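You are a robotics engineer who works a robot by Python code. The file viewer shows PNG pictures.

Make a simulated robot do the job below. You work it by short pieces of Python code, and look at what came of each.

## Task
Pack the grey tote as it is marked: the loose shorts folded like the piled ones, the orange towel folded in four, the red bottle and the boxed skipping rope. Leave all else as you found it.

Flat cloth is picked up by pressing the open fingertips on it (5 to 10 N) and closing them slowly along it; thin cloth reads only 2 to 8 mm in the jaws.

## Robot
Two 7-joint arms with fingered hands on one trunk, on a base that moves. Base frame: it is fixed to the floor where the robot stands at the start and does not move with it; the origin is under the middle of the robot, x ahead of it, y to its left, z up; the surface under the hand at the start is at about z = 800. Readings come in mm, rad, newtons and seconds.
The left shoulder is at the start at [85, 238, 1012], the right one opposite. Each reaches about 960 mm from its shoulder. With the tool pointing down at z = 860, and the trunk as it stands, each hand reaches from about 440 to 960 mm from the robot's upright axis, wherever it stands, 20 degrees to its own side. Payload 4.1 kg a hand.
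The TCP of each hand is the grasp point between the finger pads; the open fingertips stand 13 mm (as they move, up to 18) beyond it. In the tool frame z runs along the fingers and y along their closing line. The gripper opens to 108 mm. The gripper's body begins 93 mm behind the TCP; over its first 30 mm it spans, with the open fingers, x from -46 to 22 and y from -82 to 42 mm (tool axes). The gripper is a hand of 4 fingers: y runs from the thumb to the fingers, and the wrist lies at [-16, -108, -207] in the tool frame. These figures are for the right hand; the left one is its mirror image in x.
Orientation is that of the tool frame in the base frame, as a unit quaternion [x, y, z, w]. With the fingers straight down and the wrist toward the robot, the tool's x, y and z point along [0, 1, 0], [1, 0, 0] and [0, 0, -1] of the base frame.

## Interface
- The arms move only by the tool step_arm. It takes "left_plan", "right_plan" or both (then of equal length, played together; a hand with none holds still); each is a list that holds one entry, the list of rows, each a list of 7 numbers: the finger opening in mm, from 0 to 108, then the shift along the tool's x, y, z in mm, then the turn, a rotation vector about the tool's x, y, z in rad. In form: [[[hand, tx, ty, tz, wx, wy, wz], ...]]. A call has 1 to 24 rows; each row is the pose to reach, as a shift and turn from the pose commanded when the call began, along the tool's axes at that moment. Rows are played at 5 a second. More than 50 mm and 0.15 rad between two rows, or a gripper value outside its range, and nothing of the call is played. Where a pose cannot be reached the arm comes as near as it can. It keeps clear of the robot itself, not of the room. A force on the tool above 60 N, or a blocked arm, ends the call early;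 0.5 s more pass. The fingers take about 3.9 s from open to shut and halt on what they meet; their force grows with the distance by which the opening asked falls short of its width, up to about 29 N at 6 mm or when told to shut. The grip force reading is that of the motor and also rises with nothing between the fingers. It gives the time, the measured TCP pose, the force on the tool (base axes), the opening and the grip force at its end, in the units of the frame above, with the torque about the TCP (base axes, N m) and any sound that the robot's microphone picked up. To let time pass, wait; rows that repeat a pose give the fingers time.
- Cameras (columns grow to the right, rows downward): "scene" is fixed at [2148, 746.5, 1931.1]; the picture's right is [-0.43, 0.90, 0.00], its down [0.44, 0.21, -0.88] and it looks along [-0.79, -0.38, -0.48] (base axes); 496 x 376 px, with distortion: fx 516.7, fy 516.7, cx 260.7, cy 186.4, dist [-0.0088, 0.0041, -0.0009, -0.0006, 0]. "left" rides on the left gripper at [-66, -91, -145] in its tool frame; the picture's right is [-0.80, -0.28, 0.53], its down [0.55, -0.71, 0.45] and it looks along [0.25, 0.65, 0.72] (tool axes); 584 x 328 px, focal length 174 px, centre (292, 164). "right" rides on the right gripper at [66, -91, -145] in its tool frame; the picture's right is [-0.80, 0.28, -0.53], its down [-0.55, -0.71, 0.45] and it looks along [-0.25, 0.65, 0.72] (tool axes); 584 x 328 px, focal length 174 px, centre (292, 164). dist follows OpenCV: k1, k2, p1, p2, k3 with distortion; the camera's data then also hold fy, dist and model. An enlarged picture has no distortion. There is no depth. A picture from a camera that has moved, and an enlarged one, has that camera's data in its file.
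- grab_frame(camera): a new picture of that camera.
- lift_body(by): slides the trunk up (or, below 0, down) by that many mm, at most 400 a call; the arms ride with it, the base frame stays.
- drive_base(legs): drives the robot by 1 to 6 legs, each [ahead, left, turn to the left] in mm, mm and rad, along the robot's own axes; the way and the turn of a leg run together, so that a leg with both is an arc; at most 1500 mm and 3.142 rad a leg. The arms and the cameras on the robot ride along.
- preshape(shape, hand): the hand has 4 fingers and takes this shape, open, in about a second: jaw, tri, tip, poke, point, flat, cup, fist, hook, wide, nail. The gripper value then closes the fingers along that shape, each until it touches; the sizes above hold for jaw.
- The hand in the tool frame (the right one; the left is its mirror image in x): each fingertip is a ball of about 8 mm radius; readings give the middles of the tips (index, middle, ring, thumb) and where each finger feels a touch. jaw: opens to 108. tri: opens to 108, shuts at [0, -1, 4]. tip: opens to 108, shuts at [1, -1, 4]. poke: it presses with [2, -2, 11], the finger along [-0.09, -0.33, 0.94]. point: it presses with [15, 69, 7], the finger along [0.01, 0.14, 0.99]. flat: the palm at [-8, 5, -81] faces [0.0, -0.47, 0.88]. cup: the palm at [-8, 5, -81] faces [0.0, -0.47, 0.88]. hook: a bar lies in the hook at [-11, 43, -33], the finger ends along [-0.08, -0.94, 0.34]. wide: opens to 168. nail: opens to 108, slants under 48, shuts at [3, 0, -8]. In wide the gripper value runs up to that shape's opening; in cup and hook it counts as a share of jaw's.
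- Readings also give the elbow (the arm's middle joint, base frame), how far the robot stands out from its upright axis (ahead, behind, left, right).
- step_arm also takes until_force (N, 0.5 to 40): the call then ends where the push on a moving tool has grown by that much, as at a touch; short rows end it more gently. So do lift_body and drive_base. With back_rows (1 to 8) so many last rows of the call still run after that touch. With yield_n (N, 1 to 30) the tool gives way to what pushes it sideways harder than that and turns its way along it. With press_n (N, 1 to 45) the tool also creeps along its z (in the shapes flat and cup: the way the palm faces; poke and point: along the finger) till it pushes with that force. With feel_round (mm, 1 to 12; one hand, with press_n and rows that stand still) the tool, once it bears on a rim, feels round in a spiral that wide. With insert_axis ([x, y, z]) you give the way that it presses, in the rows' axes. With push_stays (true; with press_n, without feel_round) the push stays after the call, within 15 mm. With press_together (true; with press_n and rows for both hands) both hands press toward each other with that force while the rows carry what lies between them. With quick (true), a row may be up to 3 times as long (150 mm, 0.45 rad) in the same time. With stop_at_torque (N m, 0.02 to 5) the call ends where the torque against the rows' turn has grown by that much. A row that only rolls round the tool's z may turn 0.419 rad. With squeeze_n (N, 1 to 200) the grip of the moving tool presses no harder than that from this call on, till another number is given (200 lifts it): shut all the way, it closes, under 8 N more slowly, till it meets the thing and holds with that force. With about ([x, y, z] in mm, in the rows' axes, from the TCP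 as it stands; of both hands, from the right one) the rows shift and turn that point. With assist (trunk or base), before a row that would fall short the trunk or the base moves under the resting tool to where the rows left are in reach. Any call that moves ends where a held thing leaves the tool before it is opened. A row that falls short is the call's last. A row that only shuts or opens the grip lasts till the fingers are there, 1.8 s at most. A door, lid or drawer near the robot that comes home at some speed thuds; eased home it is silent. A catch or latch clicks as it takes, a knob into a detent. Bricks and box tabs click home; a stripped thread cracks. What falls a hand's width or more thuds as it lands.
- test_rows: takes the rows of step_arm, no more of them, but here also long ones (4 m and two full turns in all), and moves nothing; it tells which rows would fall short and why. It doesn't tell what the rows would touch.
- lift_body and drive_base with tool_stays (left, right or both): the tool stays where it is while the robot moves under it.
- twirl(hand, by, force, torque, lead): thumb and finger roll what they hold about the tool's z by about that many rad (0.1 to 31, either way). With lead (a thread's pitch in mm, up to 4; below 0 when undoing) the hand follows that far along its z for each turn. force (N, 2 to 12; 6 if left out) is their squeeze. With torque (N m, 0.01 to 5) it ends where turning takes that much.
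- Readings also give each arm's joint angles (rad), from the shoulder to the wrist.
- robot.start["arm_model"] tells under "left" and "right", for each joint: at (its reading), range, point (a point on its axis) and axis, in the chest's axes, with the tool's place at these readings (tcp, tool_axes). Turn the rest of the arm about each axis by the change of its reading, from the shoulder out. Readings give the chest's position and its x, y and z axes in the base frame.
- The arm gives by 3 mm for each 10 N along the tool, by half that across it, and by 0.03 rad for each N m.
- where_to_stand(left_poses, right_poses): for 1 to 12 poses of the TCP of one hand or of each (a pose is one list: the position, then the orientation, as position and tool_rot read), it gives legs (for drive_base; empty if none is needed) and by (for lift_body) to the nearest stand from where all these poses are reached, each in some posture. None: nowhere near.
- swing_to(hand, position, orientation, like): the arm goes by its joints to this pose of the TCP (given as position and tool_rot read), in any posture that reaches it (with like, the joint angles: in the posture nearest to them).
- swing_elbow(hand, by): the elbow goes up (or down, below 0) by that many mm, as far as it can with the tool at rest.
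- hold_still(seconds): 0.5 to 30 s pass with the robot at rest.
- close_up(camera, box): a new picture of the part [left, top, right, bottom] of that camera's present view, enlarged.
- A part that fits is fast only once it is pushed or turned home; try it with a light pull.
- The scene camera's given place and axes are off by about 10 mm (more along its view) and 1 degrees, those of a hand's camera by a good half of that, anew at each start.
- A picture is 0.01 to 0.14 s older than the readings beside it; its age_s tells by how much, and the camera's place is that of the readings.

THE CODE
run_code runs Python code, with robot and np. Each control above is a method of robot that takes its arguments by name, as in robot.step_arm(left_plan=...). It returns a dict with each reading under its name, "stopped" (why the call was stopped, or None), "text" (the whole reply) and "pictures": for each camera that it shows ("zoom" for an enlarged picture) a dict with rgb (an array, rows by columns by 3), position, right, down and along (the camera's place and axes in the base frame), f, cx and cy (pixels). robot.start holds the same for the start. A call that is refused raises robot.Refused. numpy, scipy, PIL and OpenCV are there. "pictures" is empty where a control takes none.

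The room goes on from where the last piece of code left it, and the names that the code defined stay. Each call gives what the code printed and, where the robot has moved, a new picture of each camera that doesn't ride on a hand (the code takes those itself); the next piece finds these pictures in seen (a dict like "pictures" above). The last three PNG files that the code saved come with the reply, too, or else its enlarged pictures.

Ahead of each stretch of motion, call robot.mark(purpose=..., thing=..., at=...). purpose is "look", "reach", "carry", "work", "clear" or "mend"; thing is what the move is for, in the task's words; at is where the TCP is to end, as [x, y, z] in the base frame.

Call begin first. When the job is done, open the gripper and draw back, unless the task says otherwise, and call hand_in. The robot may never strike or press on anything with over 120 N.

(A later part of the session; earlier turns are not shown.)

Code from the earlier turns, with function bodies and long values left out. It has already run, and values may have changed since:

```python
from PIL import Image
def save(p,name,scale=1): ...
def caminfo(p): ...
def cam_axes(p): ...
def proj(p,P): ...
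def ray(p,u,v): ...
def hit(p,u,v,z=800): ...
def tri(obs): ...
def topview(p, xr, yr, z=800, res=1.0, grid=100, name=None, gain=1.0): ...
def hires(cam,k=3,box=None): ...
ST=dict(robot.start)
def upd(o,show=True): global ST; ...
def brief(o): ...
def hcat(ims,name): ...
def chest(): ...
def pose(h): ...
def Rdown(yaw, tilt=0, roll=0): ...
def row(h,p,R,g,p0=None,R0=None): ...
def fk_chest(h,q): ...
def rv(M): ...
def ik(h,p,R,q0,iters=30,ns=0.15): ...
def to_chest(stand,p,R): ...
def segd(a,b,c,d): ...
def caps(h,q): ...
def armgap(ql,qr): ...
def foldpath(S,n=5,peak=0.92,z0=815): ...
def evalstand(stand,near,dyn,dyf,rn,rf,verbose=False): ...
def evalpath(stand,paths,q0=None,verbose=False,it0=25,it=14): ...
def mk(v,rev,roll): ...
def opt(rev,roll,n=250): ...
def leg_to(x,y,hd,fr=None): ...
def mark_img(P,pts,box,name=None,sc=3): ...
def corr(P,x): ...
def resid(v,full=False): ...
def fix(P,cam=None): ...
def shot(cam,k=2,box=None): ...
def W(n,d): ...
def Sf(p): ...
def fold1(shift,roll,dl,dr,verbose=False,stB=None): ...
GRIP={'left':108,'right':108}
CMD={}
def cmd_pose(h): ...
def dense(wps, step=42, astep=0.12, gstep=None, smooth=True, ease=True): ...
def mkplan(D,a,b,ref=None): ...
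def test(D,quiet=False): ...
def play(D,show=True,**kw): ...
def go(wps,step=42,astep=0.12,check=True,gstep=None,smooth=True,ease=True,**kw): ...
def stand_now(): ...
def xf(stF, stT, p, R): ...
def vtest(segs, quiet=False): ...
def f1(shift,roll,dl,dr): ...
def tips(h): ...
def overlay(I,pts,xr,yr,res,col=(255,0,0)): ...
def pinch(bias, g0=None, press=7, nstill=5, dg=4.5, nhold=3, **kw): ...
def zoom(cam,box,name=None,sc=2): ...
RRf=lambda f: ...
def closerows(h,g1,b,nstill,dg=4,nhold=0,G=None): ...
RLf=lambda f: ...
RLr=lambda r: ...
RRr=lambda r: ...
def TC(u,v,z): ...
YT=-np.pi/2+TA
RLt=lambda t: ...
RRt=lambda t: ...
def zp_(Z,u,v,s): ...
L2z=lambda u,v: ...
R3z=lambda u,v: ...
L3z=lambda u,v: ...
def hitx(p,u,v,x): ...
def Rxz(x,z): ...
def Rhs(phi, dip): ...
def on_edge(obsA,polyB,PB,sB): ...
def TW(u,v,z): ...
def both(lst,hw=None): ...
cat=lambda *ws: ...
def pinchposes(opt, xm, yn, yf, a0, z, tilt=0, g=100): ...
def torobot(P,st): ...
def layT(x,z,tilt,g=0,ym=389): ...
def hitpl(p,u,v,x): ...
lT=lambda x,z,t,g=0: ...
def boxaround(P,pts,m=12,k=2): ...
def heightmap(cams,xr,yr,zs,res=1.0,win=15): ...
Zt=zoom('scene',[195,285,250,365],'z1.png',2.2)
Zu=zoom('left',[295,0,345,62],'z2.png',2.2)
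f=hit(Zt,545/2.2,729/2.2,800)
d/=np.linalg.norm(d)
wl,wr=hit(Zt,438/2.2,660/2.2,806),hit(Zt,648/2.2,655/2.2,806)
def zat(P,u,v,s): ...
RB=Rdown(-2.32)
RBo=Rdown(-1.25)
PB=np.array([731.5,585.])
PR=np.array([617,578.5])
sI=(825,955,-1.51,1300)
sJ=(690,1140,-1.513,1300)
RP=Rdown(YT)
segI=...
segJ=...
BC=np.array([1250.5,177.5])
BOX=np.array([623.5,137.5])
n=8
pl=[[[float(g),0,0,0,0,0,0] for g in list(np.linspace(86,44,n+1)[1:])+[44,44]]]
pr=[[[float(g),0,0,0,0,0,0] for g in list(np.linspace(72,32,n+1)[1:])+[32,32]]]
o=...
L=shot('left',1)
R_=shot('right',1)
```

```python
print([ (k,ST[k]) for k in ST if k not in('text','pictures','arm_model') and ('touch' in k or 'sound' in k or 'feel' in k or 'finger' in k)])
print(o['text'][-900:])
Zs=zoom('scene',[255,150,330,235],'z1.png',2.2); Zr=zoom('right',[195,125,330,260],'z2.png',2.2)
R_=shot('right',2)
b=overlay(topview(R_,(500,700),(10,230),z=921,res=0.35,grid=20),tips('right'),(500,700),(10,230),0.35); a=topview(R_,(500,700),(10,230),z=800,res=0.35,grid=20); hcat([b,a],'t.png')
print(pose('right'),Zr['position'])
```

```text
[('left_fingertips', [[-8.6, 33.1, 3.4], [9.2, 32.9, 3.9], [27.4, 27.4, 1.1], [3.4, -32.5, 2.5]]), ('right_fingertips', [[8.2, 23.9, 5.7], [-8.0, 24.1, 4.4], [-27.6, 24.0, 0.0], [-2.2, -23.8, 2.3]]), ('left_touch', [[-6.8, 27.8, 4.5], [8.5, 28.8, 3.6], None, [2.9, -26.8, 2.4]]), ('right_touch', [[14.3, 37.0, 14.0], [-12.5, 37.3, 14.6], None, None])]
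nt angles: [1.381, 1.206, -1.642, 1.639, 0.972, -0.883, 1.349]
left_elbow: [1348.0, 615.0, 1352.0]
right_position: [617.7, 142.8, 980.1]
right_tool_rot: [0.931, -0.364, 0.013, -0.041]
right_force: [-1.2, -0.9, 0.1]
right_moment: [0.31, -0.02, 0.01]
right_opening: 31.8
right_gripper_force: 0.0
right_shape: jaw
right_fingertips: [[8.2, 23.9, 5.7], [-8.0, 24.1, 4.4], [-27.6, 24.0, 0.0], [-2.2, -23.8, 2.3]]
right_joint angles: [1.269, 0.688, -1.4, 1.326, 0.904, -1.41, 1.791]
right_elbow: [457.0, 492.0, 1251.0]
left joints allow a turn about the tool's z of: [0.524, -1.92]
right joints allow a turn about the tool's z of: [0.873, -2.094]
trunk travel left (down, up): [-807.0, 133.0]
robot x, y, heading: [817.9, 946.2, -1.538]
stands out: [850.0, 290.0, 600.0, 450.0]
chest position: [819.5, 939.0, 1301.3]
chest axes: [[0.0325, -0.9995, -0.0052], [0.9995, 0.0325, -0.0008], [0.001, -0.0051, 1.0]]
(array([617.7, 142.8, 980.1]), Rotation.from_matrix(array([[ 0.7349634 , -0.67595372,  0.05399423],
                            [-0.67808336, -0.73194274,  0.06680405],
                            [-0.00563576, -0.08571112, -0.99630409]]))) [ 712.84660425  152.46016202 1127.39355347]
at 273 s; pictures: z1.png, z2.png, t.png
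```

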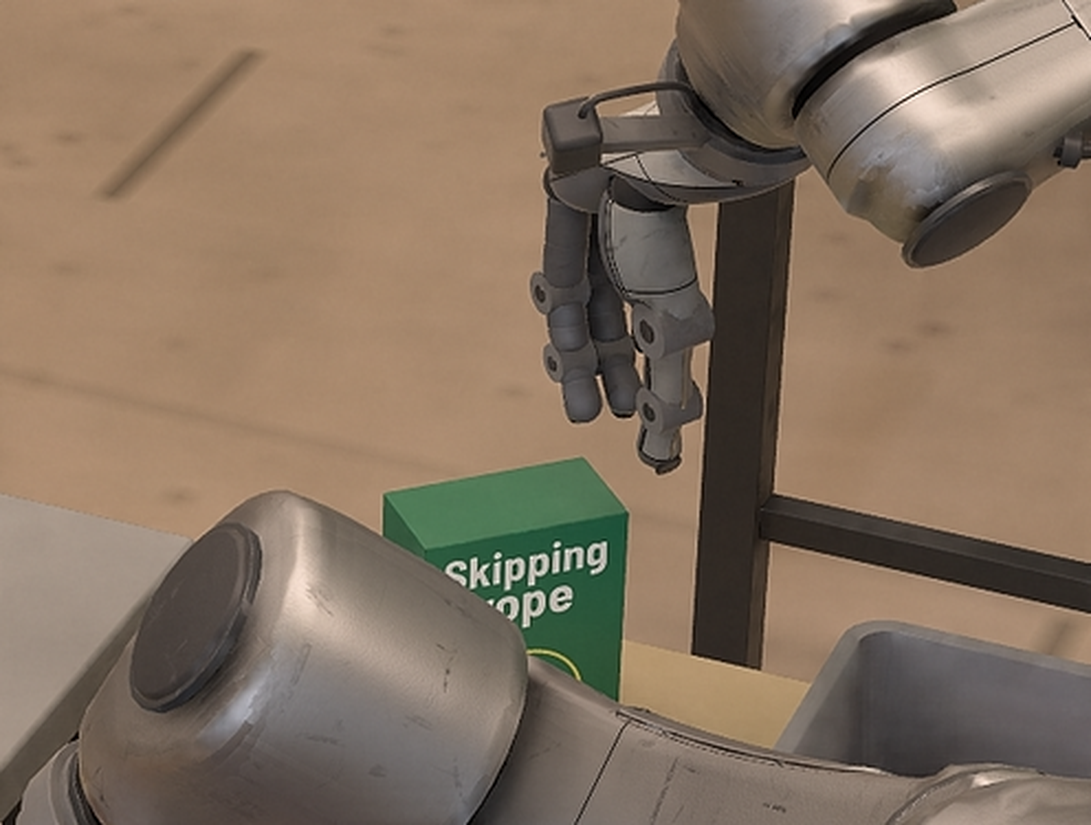

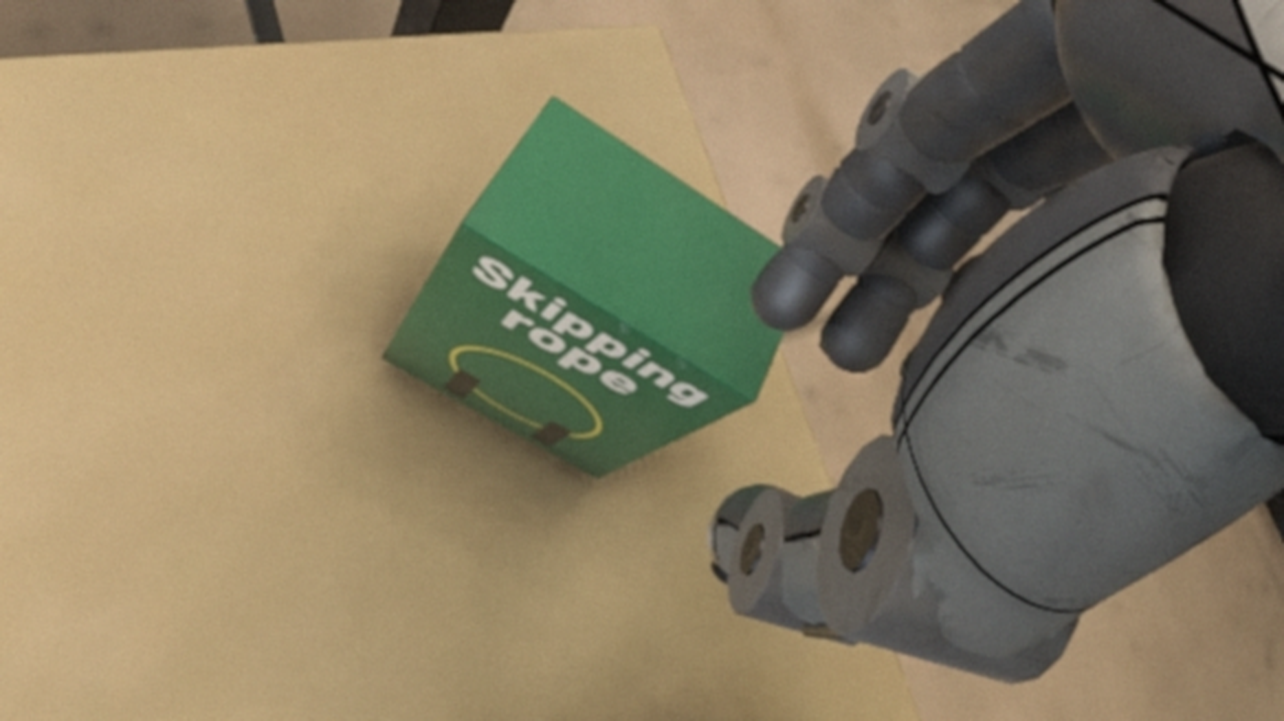

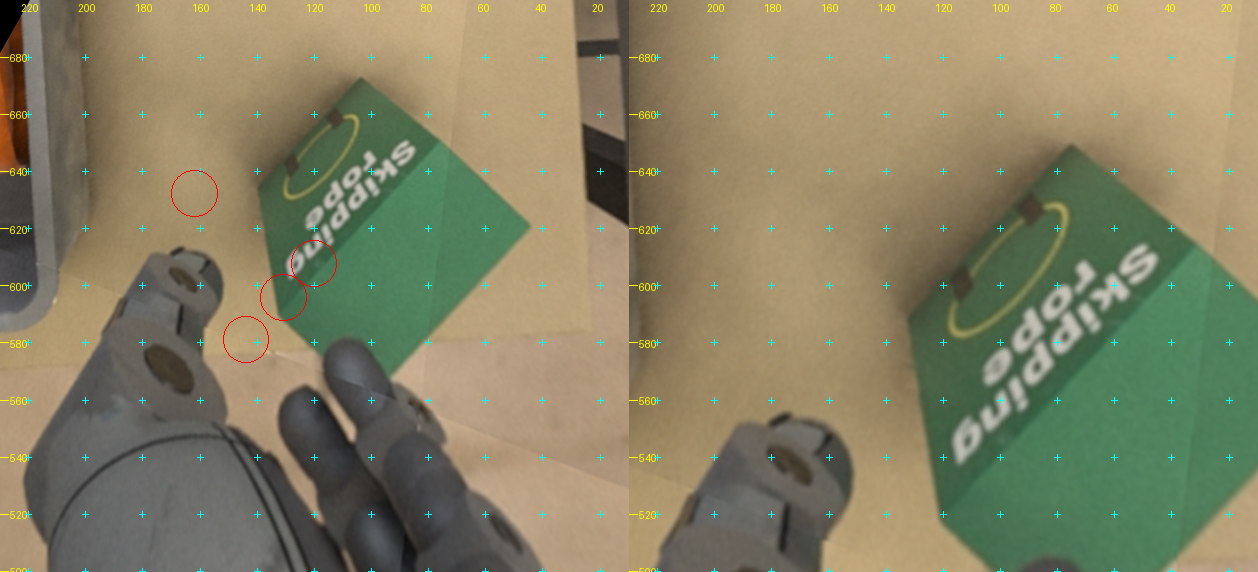

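```python
import inspect
Pr=shot('right',3); save(Pr,'r.png',1) if False else None
Image.fromarray(Pr['rgb']).resize((1168,656)).save('r.png')
Ps=shot('scene',3)
Image.fromarray(Ps['rgb']).save('s.png')
print(Pr['rgb'].shape,Ps['rgb'].shape, Pr['position'])
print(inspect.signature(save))
print(tips('right'))
```

```text
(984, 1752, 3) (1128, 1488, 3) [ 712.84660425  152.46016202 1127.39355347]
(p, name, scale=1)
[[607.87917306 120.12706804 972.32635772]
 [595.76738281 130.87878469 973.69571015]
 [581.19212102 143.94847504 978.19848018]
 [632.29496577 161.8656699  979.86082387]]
at 273 s; pictures: r.png, s.png
```

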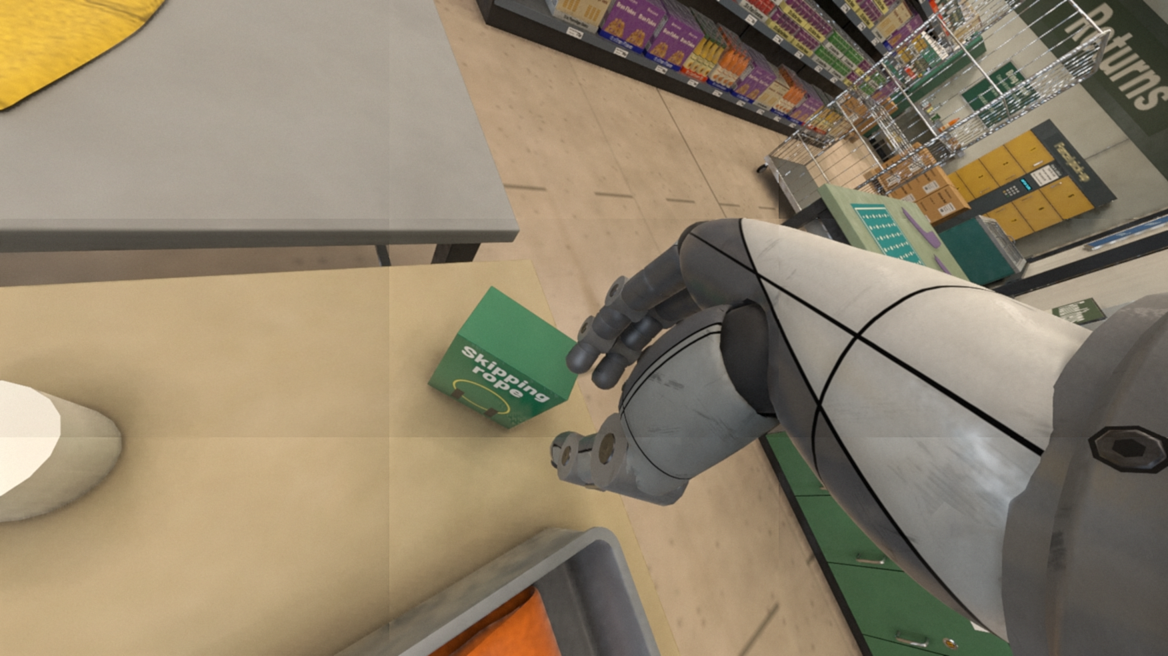

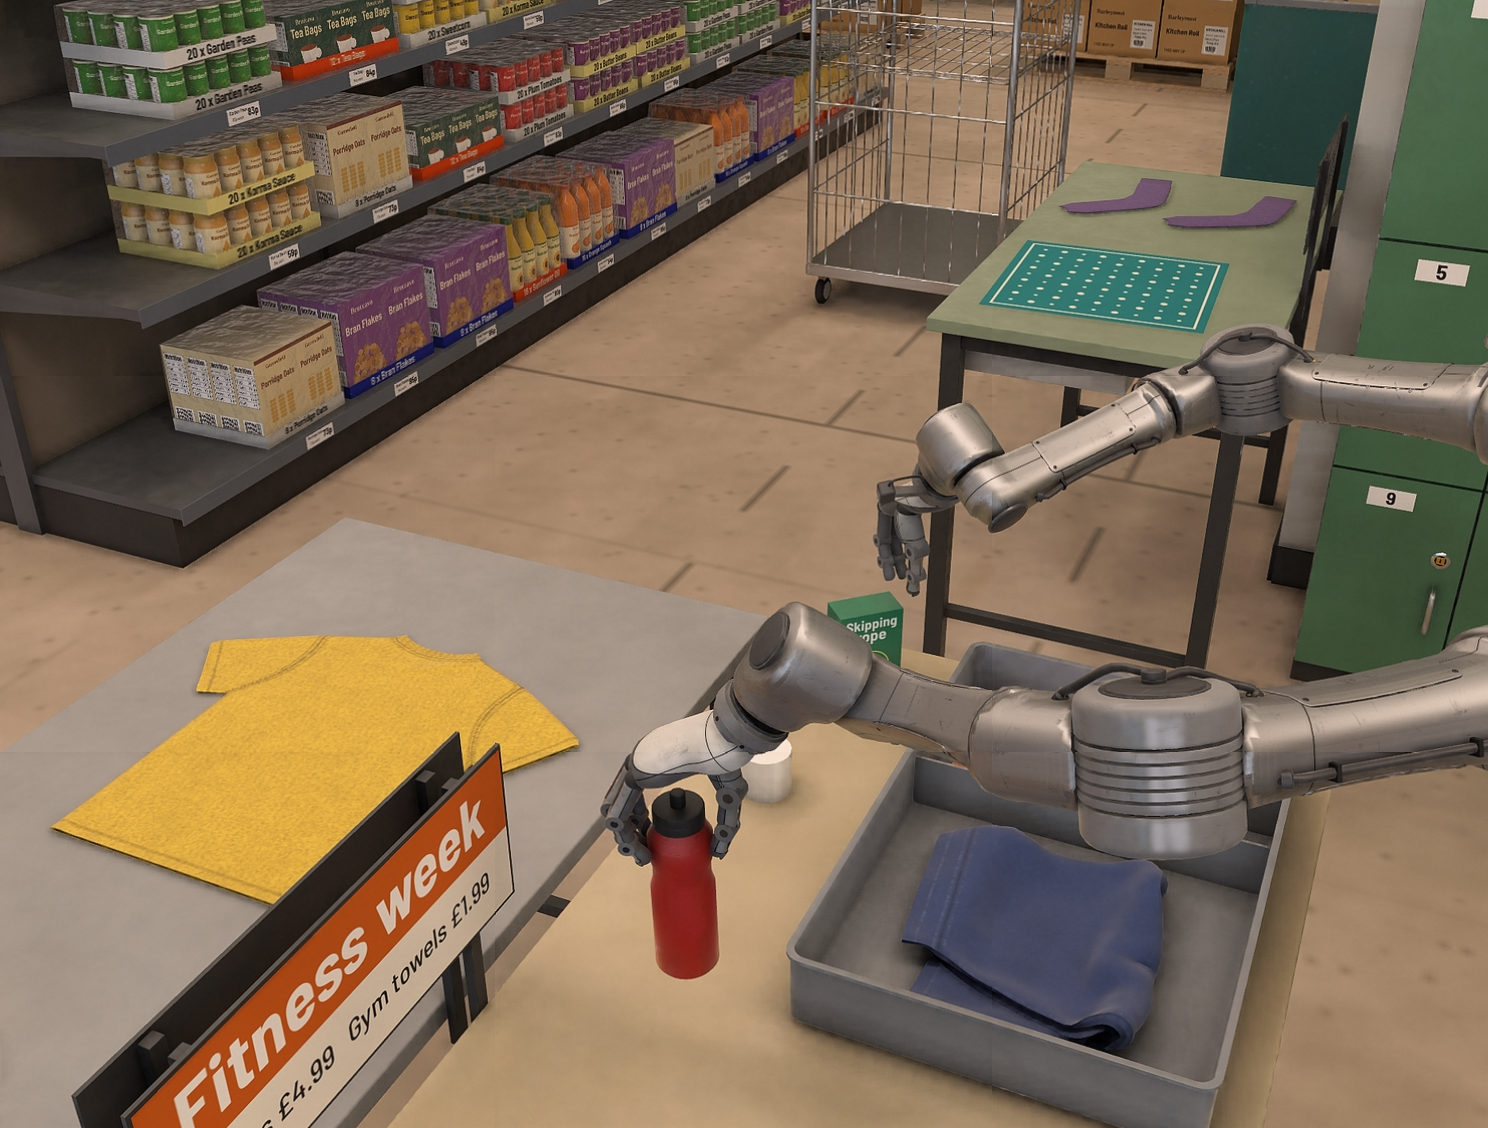

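```python
Zr=zoom('right',[200,130,310,225],'zr.png',2)
Zs=zoom('scene',[265,185,315,228],'zs.png',2)
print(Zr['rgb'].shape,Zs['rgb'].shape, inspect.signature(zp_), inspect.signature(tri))
```

```text
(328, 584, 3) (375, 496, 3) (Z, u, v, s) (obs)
at 273 s; pictures: zr.png, zs.png
```

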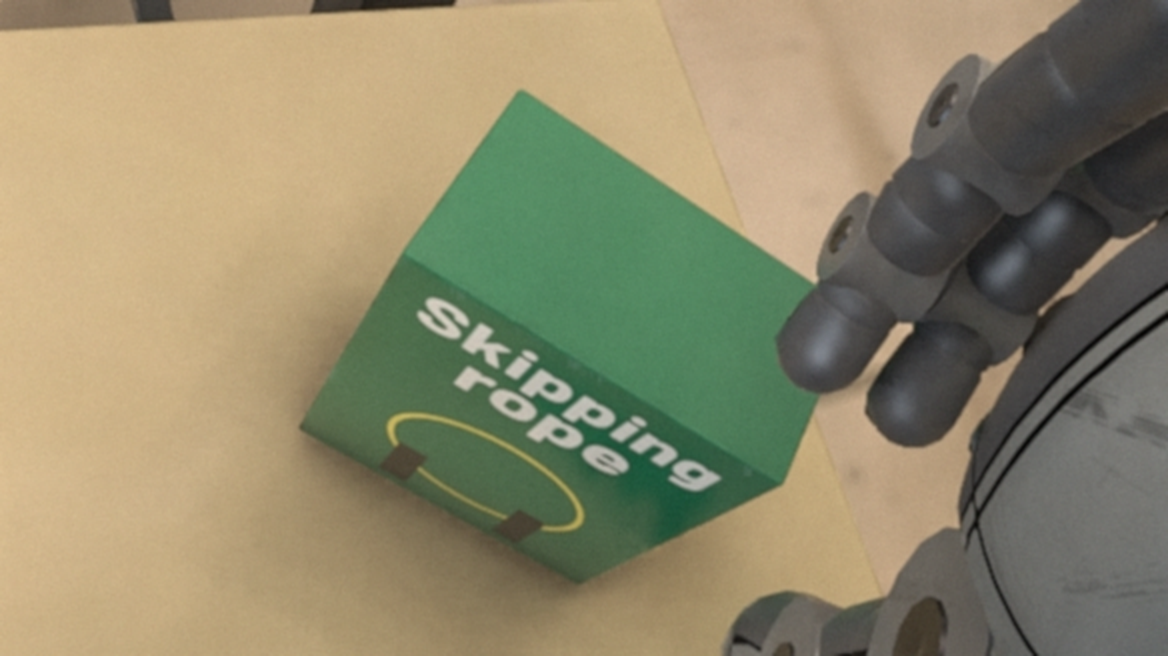

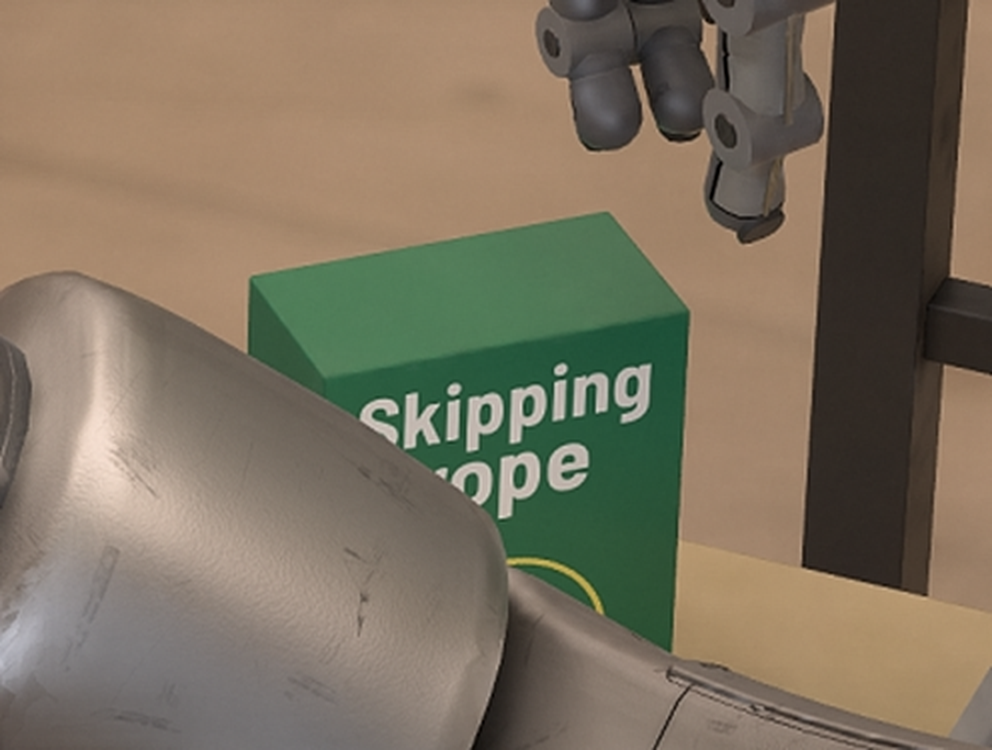

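```python
def zz(Z,u,v): return (Z,u/2,v/2)
for nm,a,b in [('FL',(405,252),(326,378)),('BL',(521,89),(249,277)),('FR',(782,484),(690,310))]:
    print(nm,tri([zz(Zr,*a),zz(Zs,*b)]), hit(*zz(Zr,*a),921).round(1), hit(*zz(Zs,*b),921).round(1))
print('BR',hit(*zz(Zs,609,211),921).round(1))
print('bottom',hit(*zz(Zr,300,428),800).round(1),hit(*zz(Zr,581,583),800).round(1))
print('table corner',hit(*zz(Zr,657,0),800).round(1),hit(*zz(Zr,880,595),800).round(1))
```

```text
FL (array([649. ,  74.1, 916.4]), array([0.1, 0.1])) [650.4  75.7 921. ] [655.9  77.3 921. ]
BL (array([619. ,  41.9, 916.7]), array([0., 0.])) [620.9  44.1 921. ] [625.5  44.9 921. ]
FR (array([586.6, 132.1, 915.4]), array([0.1, 0.1])) [589.9 132.7 921. ] [595.4 135.4 921. ]
BR [564.7 103.3 921. ]
bottom [649.8  75.4 800. ] [588.  132.7 800. ]
table corner [508.9 -52.5 800. ] [495.7 162.2 800. ]
at 273 s; pictures: none, as the robot has not moved
```

```python
cB=np.array([604.,88.]); RB=Rdown(-2.32)
CMD.pop('right',None)
robot.mark(purpose='mend',thing='boxed skipping rope',at=[604,88,895])
o=go({'right':[((cB[0],cB[1],962),RB,98)]},step=20,astep=0.05,gstep=6)
print(pose('right')[0],ST['right_opening'],ST['right_force'])
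Pr=shot('right',3)
T=tips('right'); print(T.round(1))
Zr=zoom('right',[190,110,350,250],'zr.png',2)
Zs=zoom('scene',[255,165,325,228],'zs.png',2)
```

```text
t 275.7 stopped None | base [817.9, 946.2, -1.538] chest [819.8, 938.7, 1301.3]
  left [1239.0, 195.9, 1050.4] [0.987, 0.16, -0.002, 0.0] F [-1.1, -1.3, -0.3] open 48.1 gf 15.9 elb [1348.0, 615.0, 1352.0]
  right [604.5, 87.6, 961.3] [0.93, -0.367, 0.002, 0.001] F [-2.0, -0.7, 0.3] open 92.1 gf 0.1 elb [505.0, 481.0, 1234.0]
  ## right joints allow a turn about the tool's z of: [0.349, -1.222]
[604.5  87.6 961.3] 92.1 [-2.0, -0.7, 0.3]
[[574.4  42.1 957.4]
 [561.   55.1 957.2]
 [547.1  67.8 960.1]
 [636.6 130.4 959.2]]
at 276 s; pictures: scene, zr.png, zs.png
```

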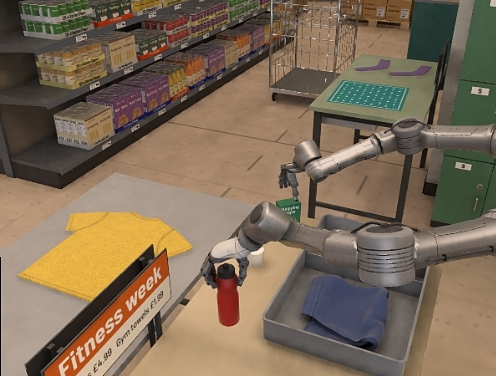

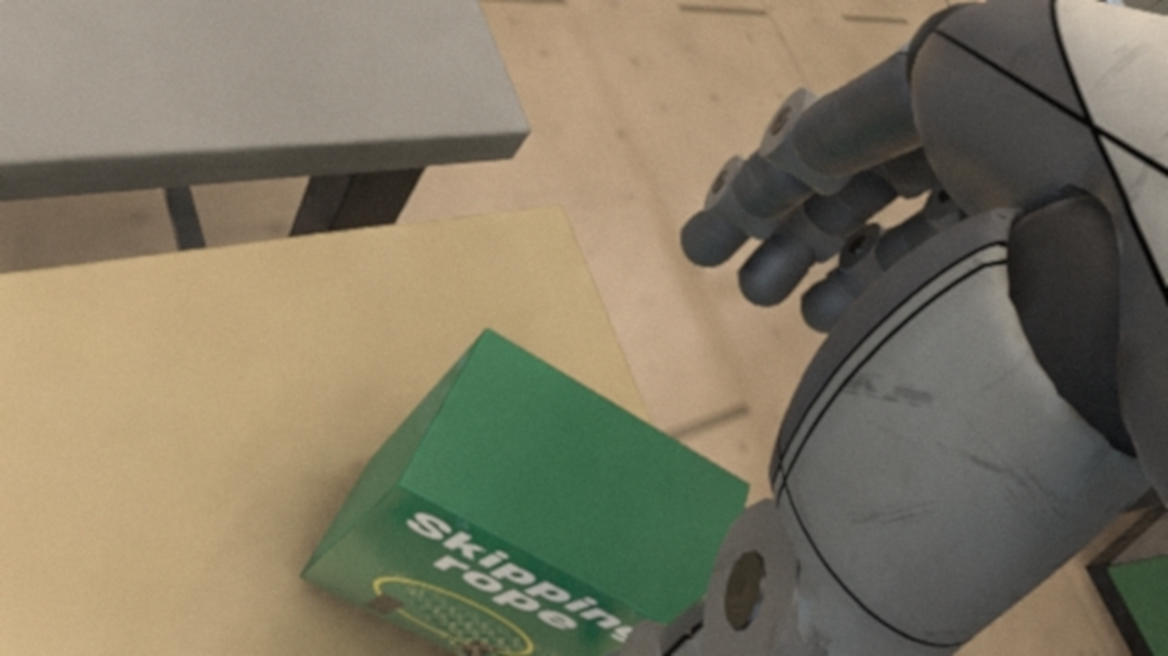

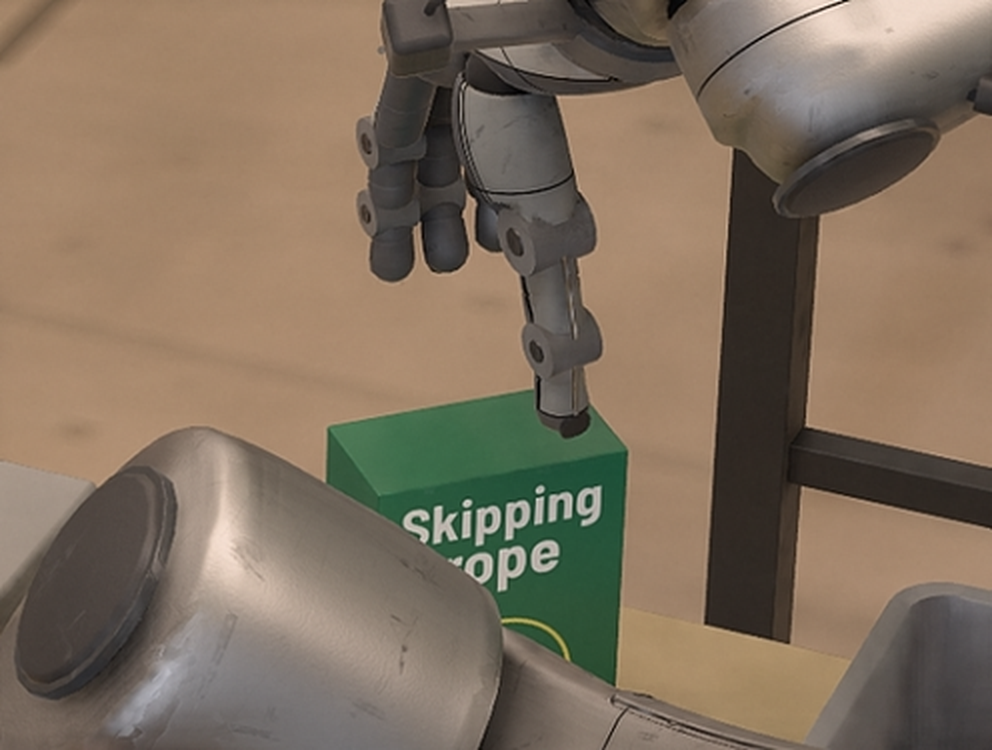

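```python
for nm,a,b in [('FL',(399,485),(379,496)),('BL',(488,328),(327,427))]:
    print(nm,tri([zz(Zr,*a),zz(Zs,*b)]), hit(*zz(Zr,*a),917).round(1))
print('BR',hit(*zz(Zr,749,485),917).round(1),'bottom FL',hit(*zz(Zr,301,577),800).round(1))
print('index',tri([zz(Zr,710,238),zz(Zs,391,259)]),'middle',tri([zz(Zr,768,277),zz(Zs,445,250)]))
print('thumb scene', hit(*zz(Zs,562,410),959).round(1))
p,R=pose('right')
C=np.array([[649.8,75,917],[620,43,917],[588,132.6,917],[558.2,100.6,917]])
print(R.inv().apply(C-p).round(1)); print(ST['right_fingertips'])
```

```text
FL (array([649.5,  74.7, 916.6]), array([0.4, 0.4])) [649.5  75.1 917. ]
BL (array([618.5,  41.9, 916.3]), array([0.2, 0.2])) [618.8  42.4 917. ]
BR [557.2 100.4 917. ] bottom FL [649.5  75.6 800. ]
index (array([567.6,  39.5, 951.6]), array([0.3, 0.3])) middle (array([551.8,  51.9, 950.1]), array([0.1, 0.1]))
thumb scene [641.7 131.5 959. ]
[[ 41.5 -21.7  44.5]
 [ 41.6  22.   44.5]
 [-43.  -21.6  44.1]
 [-42.9  22.1  44.1]]
[[9.1, 53.8, 4.0], [-9.6, 53.5, 4.1], [-28.4, 53.7, 1.1], [-5.8, -53.2, 2.1]]
at 276 s; pictures: none, as the robot has not moved
```

```python
print(ST['t'],pose('right')[0],GRIP)
robot.mark(purpose='mend',thing='boxed skipping rope',at=[604,88,893])
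o=go({'right':[((cB[0],cB[1],915),RB,92),((cB[0],cB[1],893),RB,76)]},step=12,until_force=8)
print(o['stopped'],pose('right')[0],ST['right_opening'],ST['right_force'],ST.get('right_touch'))
Zr=zoom('right',[170,110,370,290],'zr.png',2)
Zs=zoom('scene',[255,165,325,228],'zs.png',2)
```

```text
275.7 [604.5  87.6 961.3] {'left': np.float64(44.0), 'right': np.float64(98.0)}
t 279.0 stopped None | base [817.9, 946.2, -1.538] chest [819.9, 938.7, 1300.9]
  left [1239.1, 195.9, 1050.2] [0.987, 0.16, -0.002, 0.0] F [-0.9, -1.1, -0.4] open 48.5 gf 15.9 elb [1348.0, 615.0, 1352.0]
  right [604.8, 87.0, 891.9] [0.93, -0.367, 0.002, 0.001] F [0.6, 0.3, 1.3] open 77.7 gf 0.0 elb [534.0, 486.0, 1195.0]
  ## right joints allow a turn about the tool's z of: [0.175, -1.047]
None [604.8  87.  891.9] 77.7 [0.6, 0.3, 1.3] [[14.3, 37.0, 14.0], [-12.5, 37.3, 14.6], None, None]
at 279 s; pictures: scene, zr.png, zs.png
```

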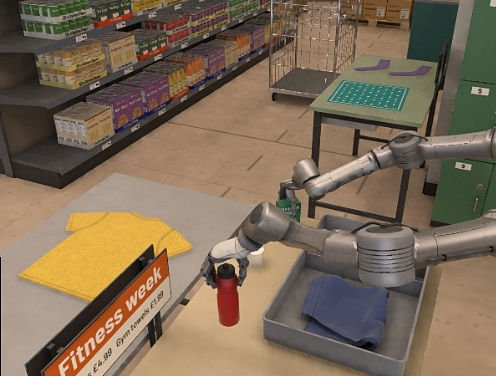

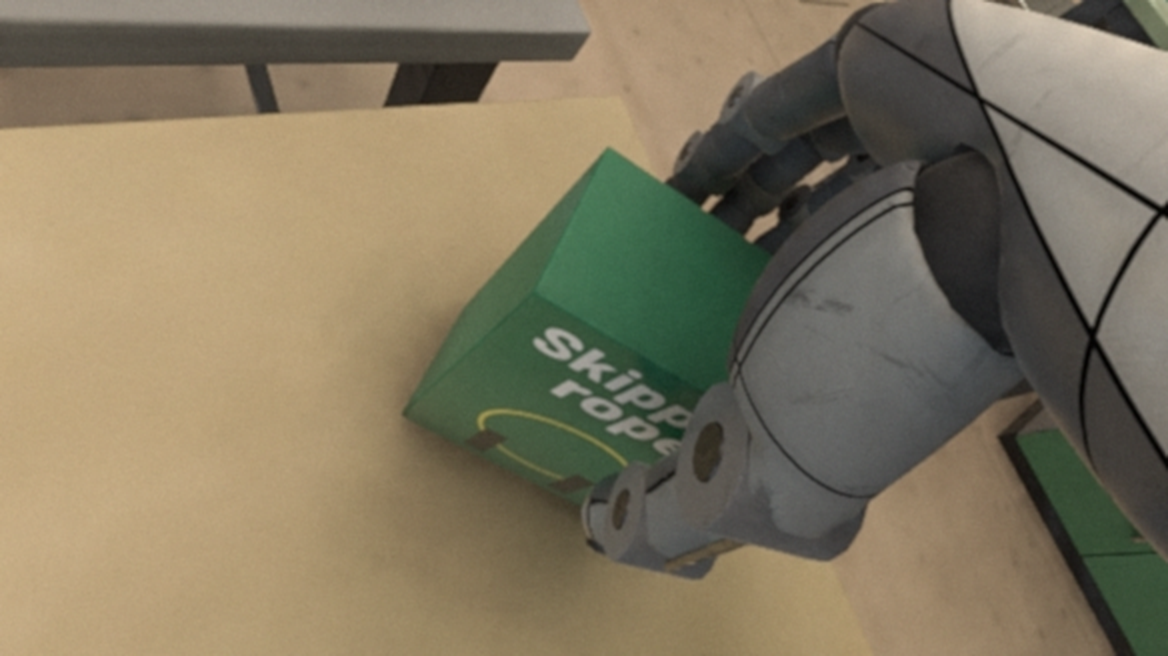

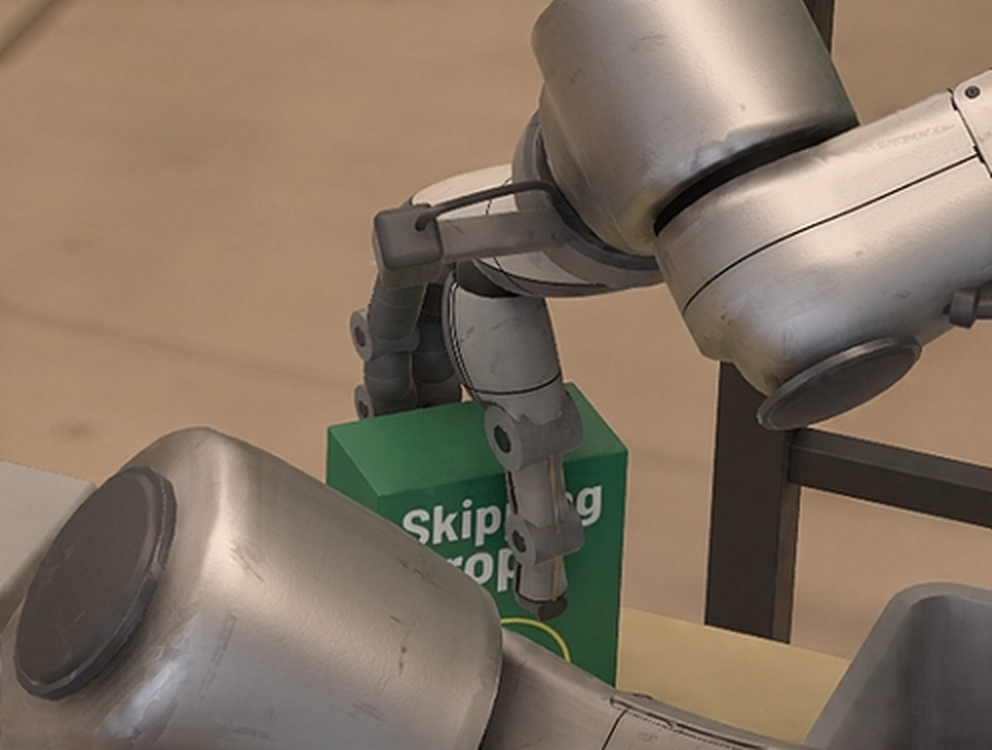

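```python
ST.pop('right_touch',None)
rows=[[g,0,0,0,0,0,0] for g in (70,64,58,52,46,40,34,34,34)]
o=robot.step_arm(right_plan=[rows],squeeze_n=16); upd(o); GRIP['right']=34.
print(o.get('right_touch'),ST['right_fingertips'],ST['right_gripper_force'])
Zr=zoom('right',[170,110,370,290],'zr.png',2)
Zs=zoom('scene',[255,165,325,228],'zs.png',2)
```

```text
t 282.7 stopped None | base [817.9, 946.2, -1.538] chest [819.8, 938.7, 1300.9]
  left [1238.9, 195.9, 1050.3] [0.987, 0.16, -0.002, 0.0] F [-0.6, -1.9, -0.8] open 48.5 gf 16.5 elb [1348.0, 615.0, 1352.0]
  right [604.6, 87.1, 891.8] [0.93, -0.367, 0.002, 0.001] F [0.7, 0.2, 0.7] open 40.0 gf 15.5 elb [534.0, 486.0, 1195.0]
  ## right joints allow a turn about the tool's z of: [0.175, -1.047]
[[8.1, 22.5, 4.6], [-8.9, 22.4, 4.2], [-26.7, 21.8, 0.1], [-1.6, -22.9, 3.1]] [[7.6, 26.7, 3.9], [-9.3, 28.4, 3.8], [-28.6, 27.8, 0.2], [-1.1, -29.0, 3.4]] 15.5
at 283 s; pictures: scene, zr.png, zs.png
```

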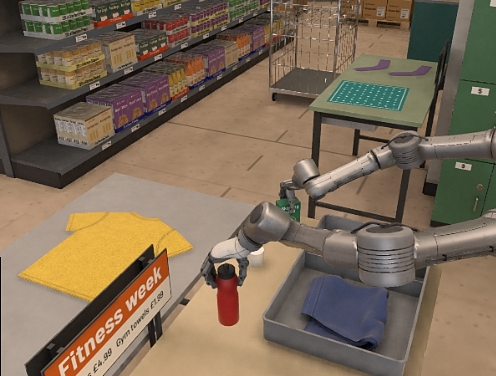

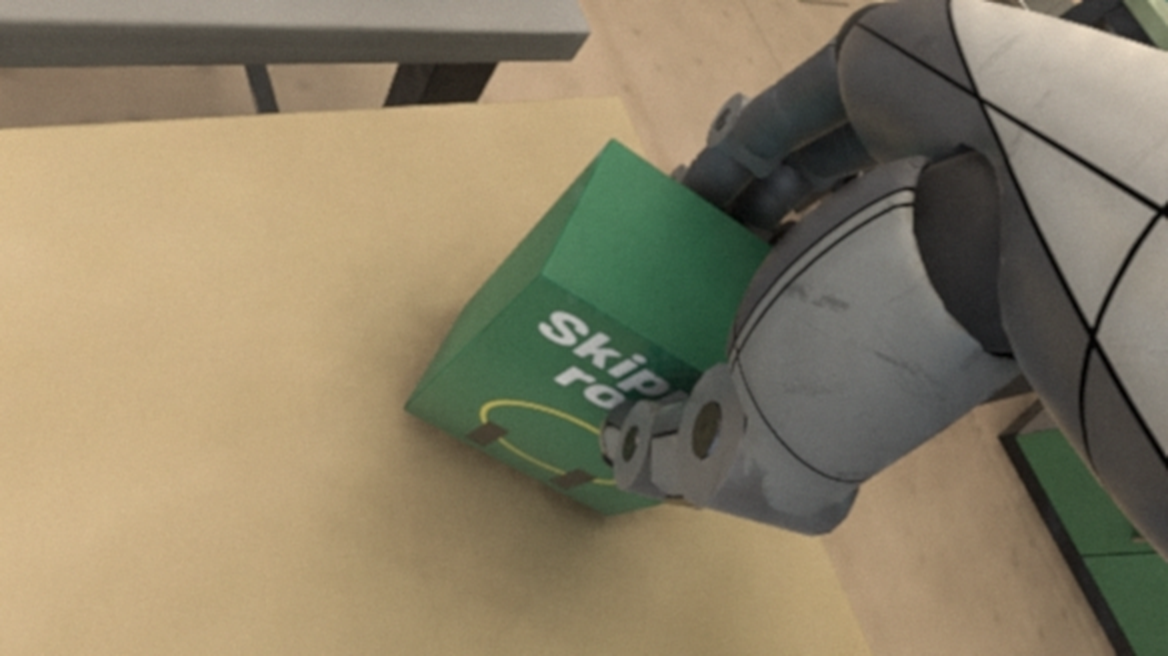

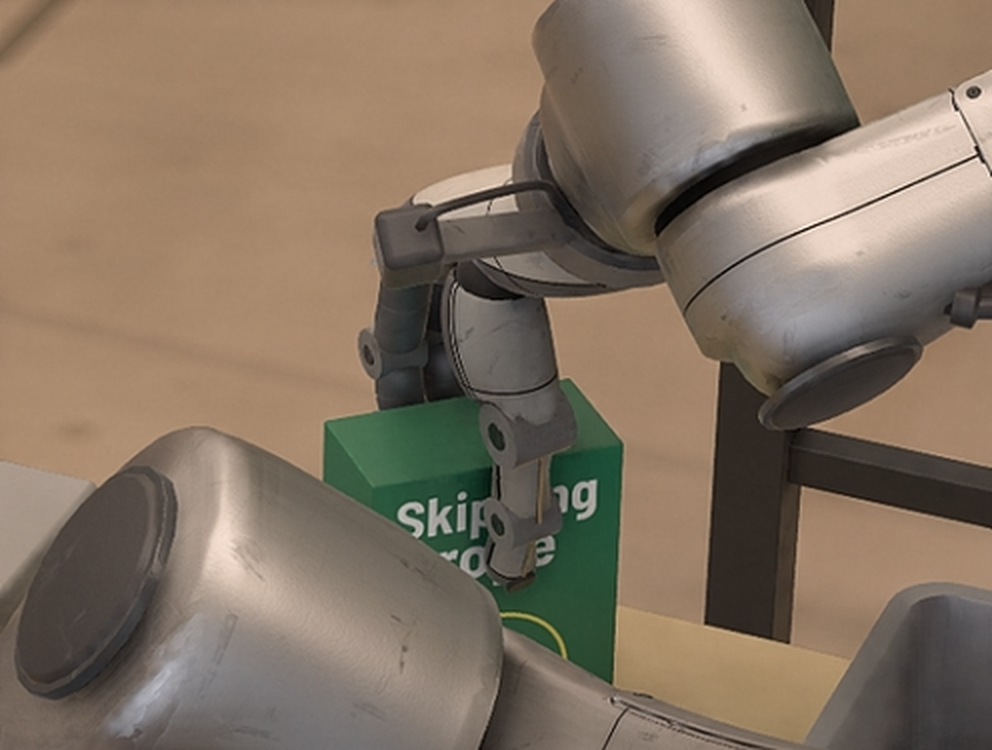

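```python
robot.mark(purpose='carry',thing='boxed skipping rope',at=[604,95,1030])
o=go({'right':[((604,88,925),RB,34),((604,100,1030),Rdown(-2.15),34)]},step=[16,34],astep=0.06)
print(o.get('right_touch'),ST['right_opening'],ST['right_force'])
Zr=zoom('right',[170,110,370,290],'zr.png',2)
Zs=zoom('scene',[245,135,335,228],'zs.png',2)
print(sJ, leg_to(*sJ[:3]))
```

```text
t 284.5 stopped None | base [817.9, 946.2, -1.538] chest [819.6, 938.3, 1300.6]
  left [1238.9, 195.4, 1050.0] [0.987, 0.16, -0.001, 0.0] F [-1.1, -1.8, -0.7] open 48.5 gf 16.0 elb [1348.0, 615.0, 1352.0]
  right [604.6, 99.7, 1029.3] [0.958, -0.286, 0.001, -0.001] F [-0.1, 0.3, -0.6] open 39.2 gf 16.0 elb [457.0, 488.0, 1275.0]
  ## right joints allow a turn about the tool's z of: [0.698, -1.745]
[[7.6, 21.8, 4.0], [-9.4, 22.3, 3.6], [-26.7, 21.8, -0.2], [-2.0, -22.3, 3.1]] 39.2 [-0.1, 0.3, -0.6]
(690, 1140, -1.513, 1300) [-199.39783061945747, -118.9964848274201, 0.025000000000000133]
at 284 s; pictures: scene, zr.png, zs.png
```

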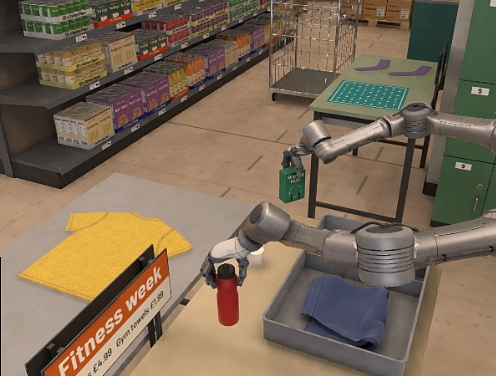

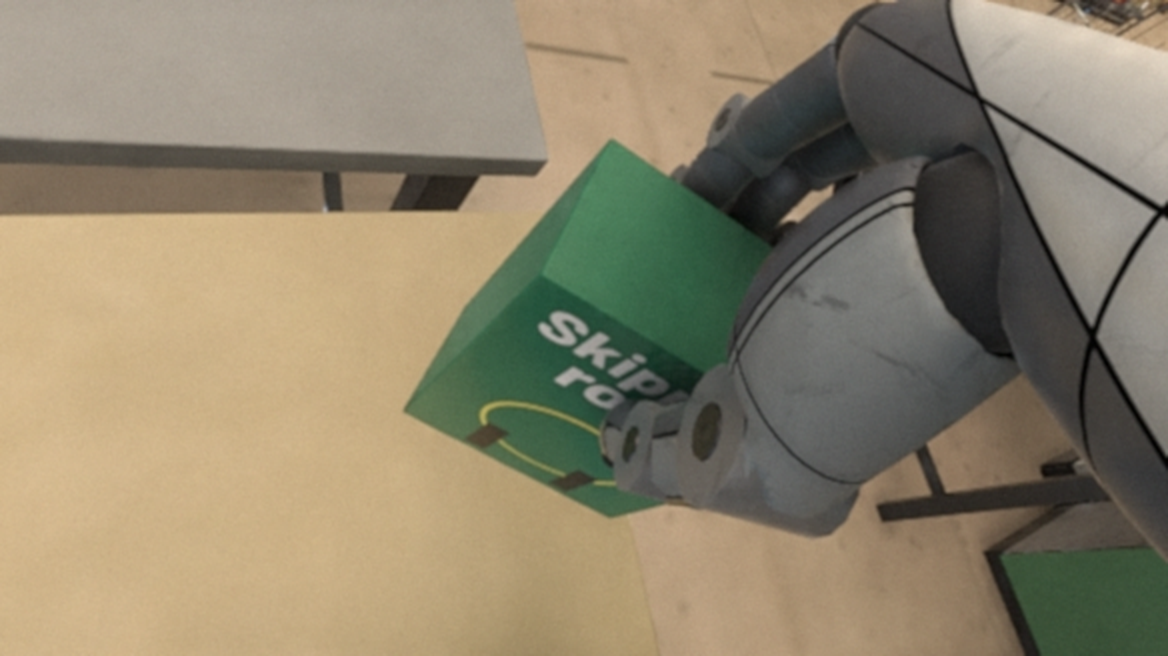

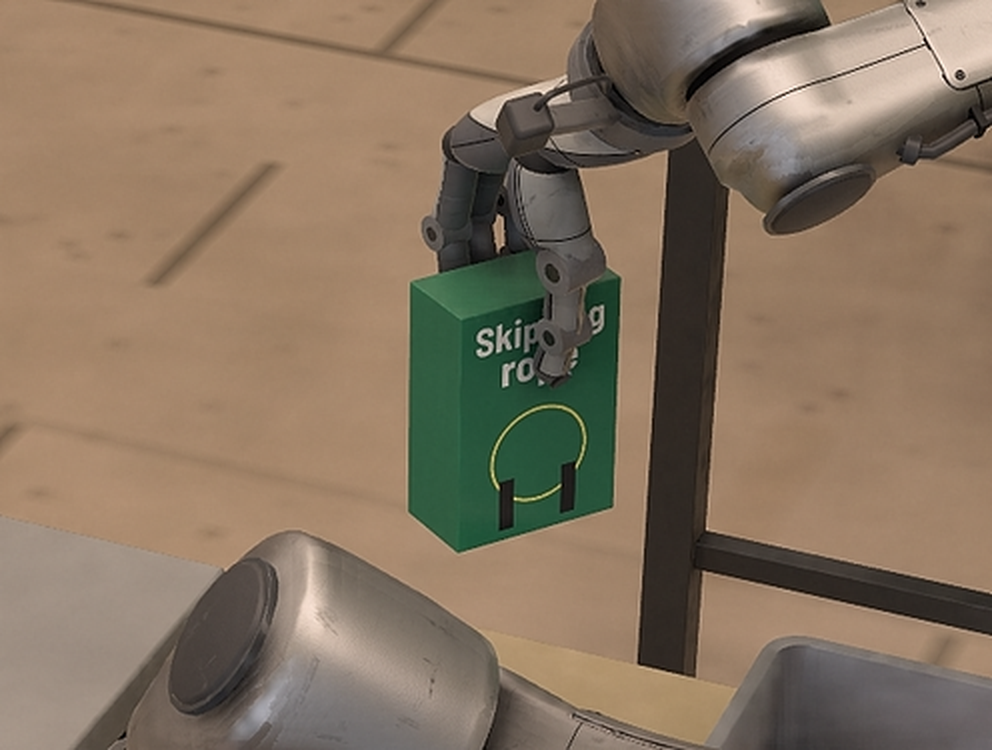

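```python
robot.mark(purpose='carry',thing='red bottle and boxed skipping rope',at=[731,585,1050])
o=robot.drive_base(legs=[leg_to(*sJ[:3])]); upd(o); CMD.clear()
print(o.get('left_touch'),o.get('right_touch'))
Ps=shot('scene',3); Image.fromarray(Ps['rgb']).save('s.png')
Pl=shot('left',2); Image.fromarray(Pl['rgb']).save('l.png')
Pr=shot('right',2); Image.fromarray(Pr['rgb']).save('r.png')
```

```text
t 286.8 stopped None | base [686.3, 1130.8, -1.518] chest [691.7, 1124.4, 1300.6]
  left [1130.8, 393.0, 1049.9] [0.985, 0.174, -0.001, 0.0] F [-0.3, -0.5, -0.8] open 48.5 gf 15.7 elb [1228.0, 816.0, 1352.0]
  right [499.3, 280.5, 1029.0] [0.962, -0.273, 0.001, -0.001] F [0.0, 0.4, -0.6] open 39.6 gf 15.7 elb [341.0, 665.0, 1274.0]
[[-7.1, 28.4, 4.0], [8.0, 28.2, 4.4], None, [2.3, -27.2, 2.7]] [[8.3, 22.2, 4.2], [-10.2, 21.8, 4.0], [-27.0, 23.0, -0.5], [-1.7, -22.3, 3.1]]
at 287 s; pictures: scene, s.png, l.png, r.png
```

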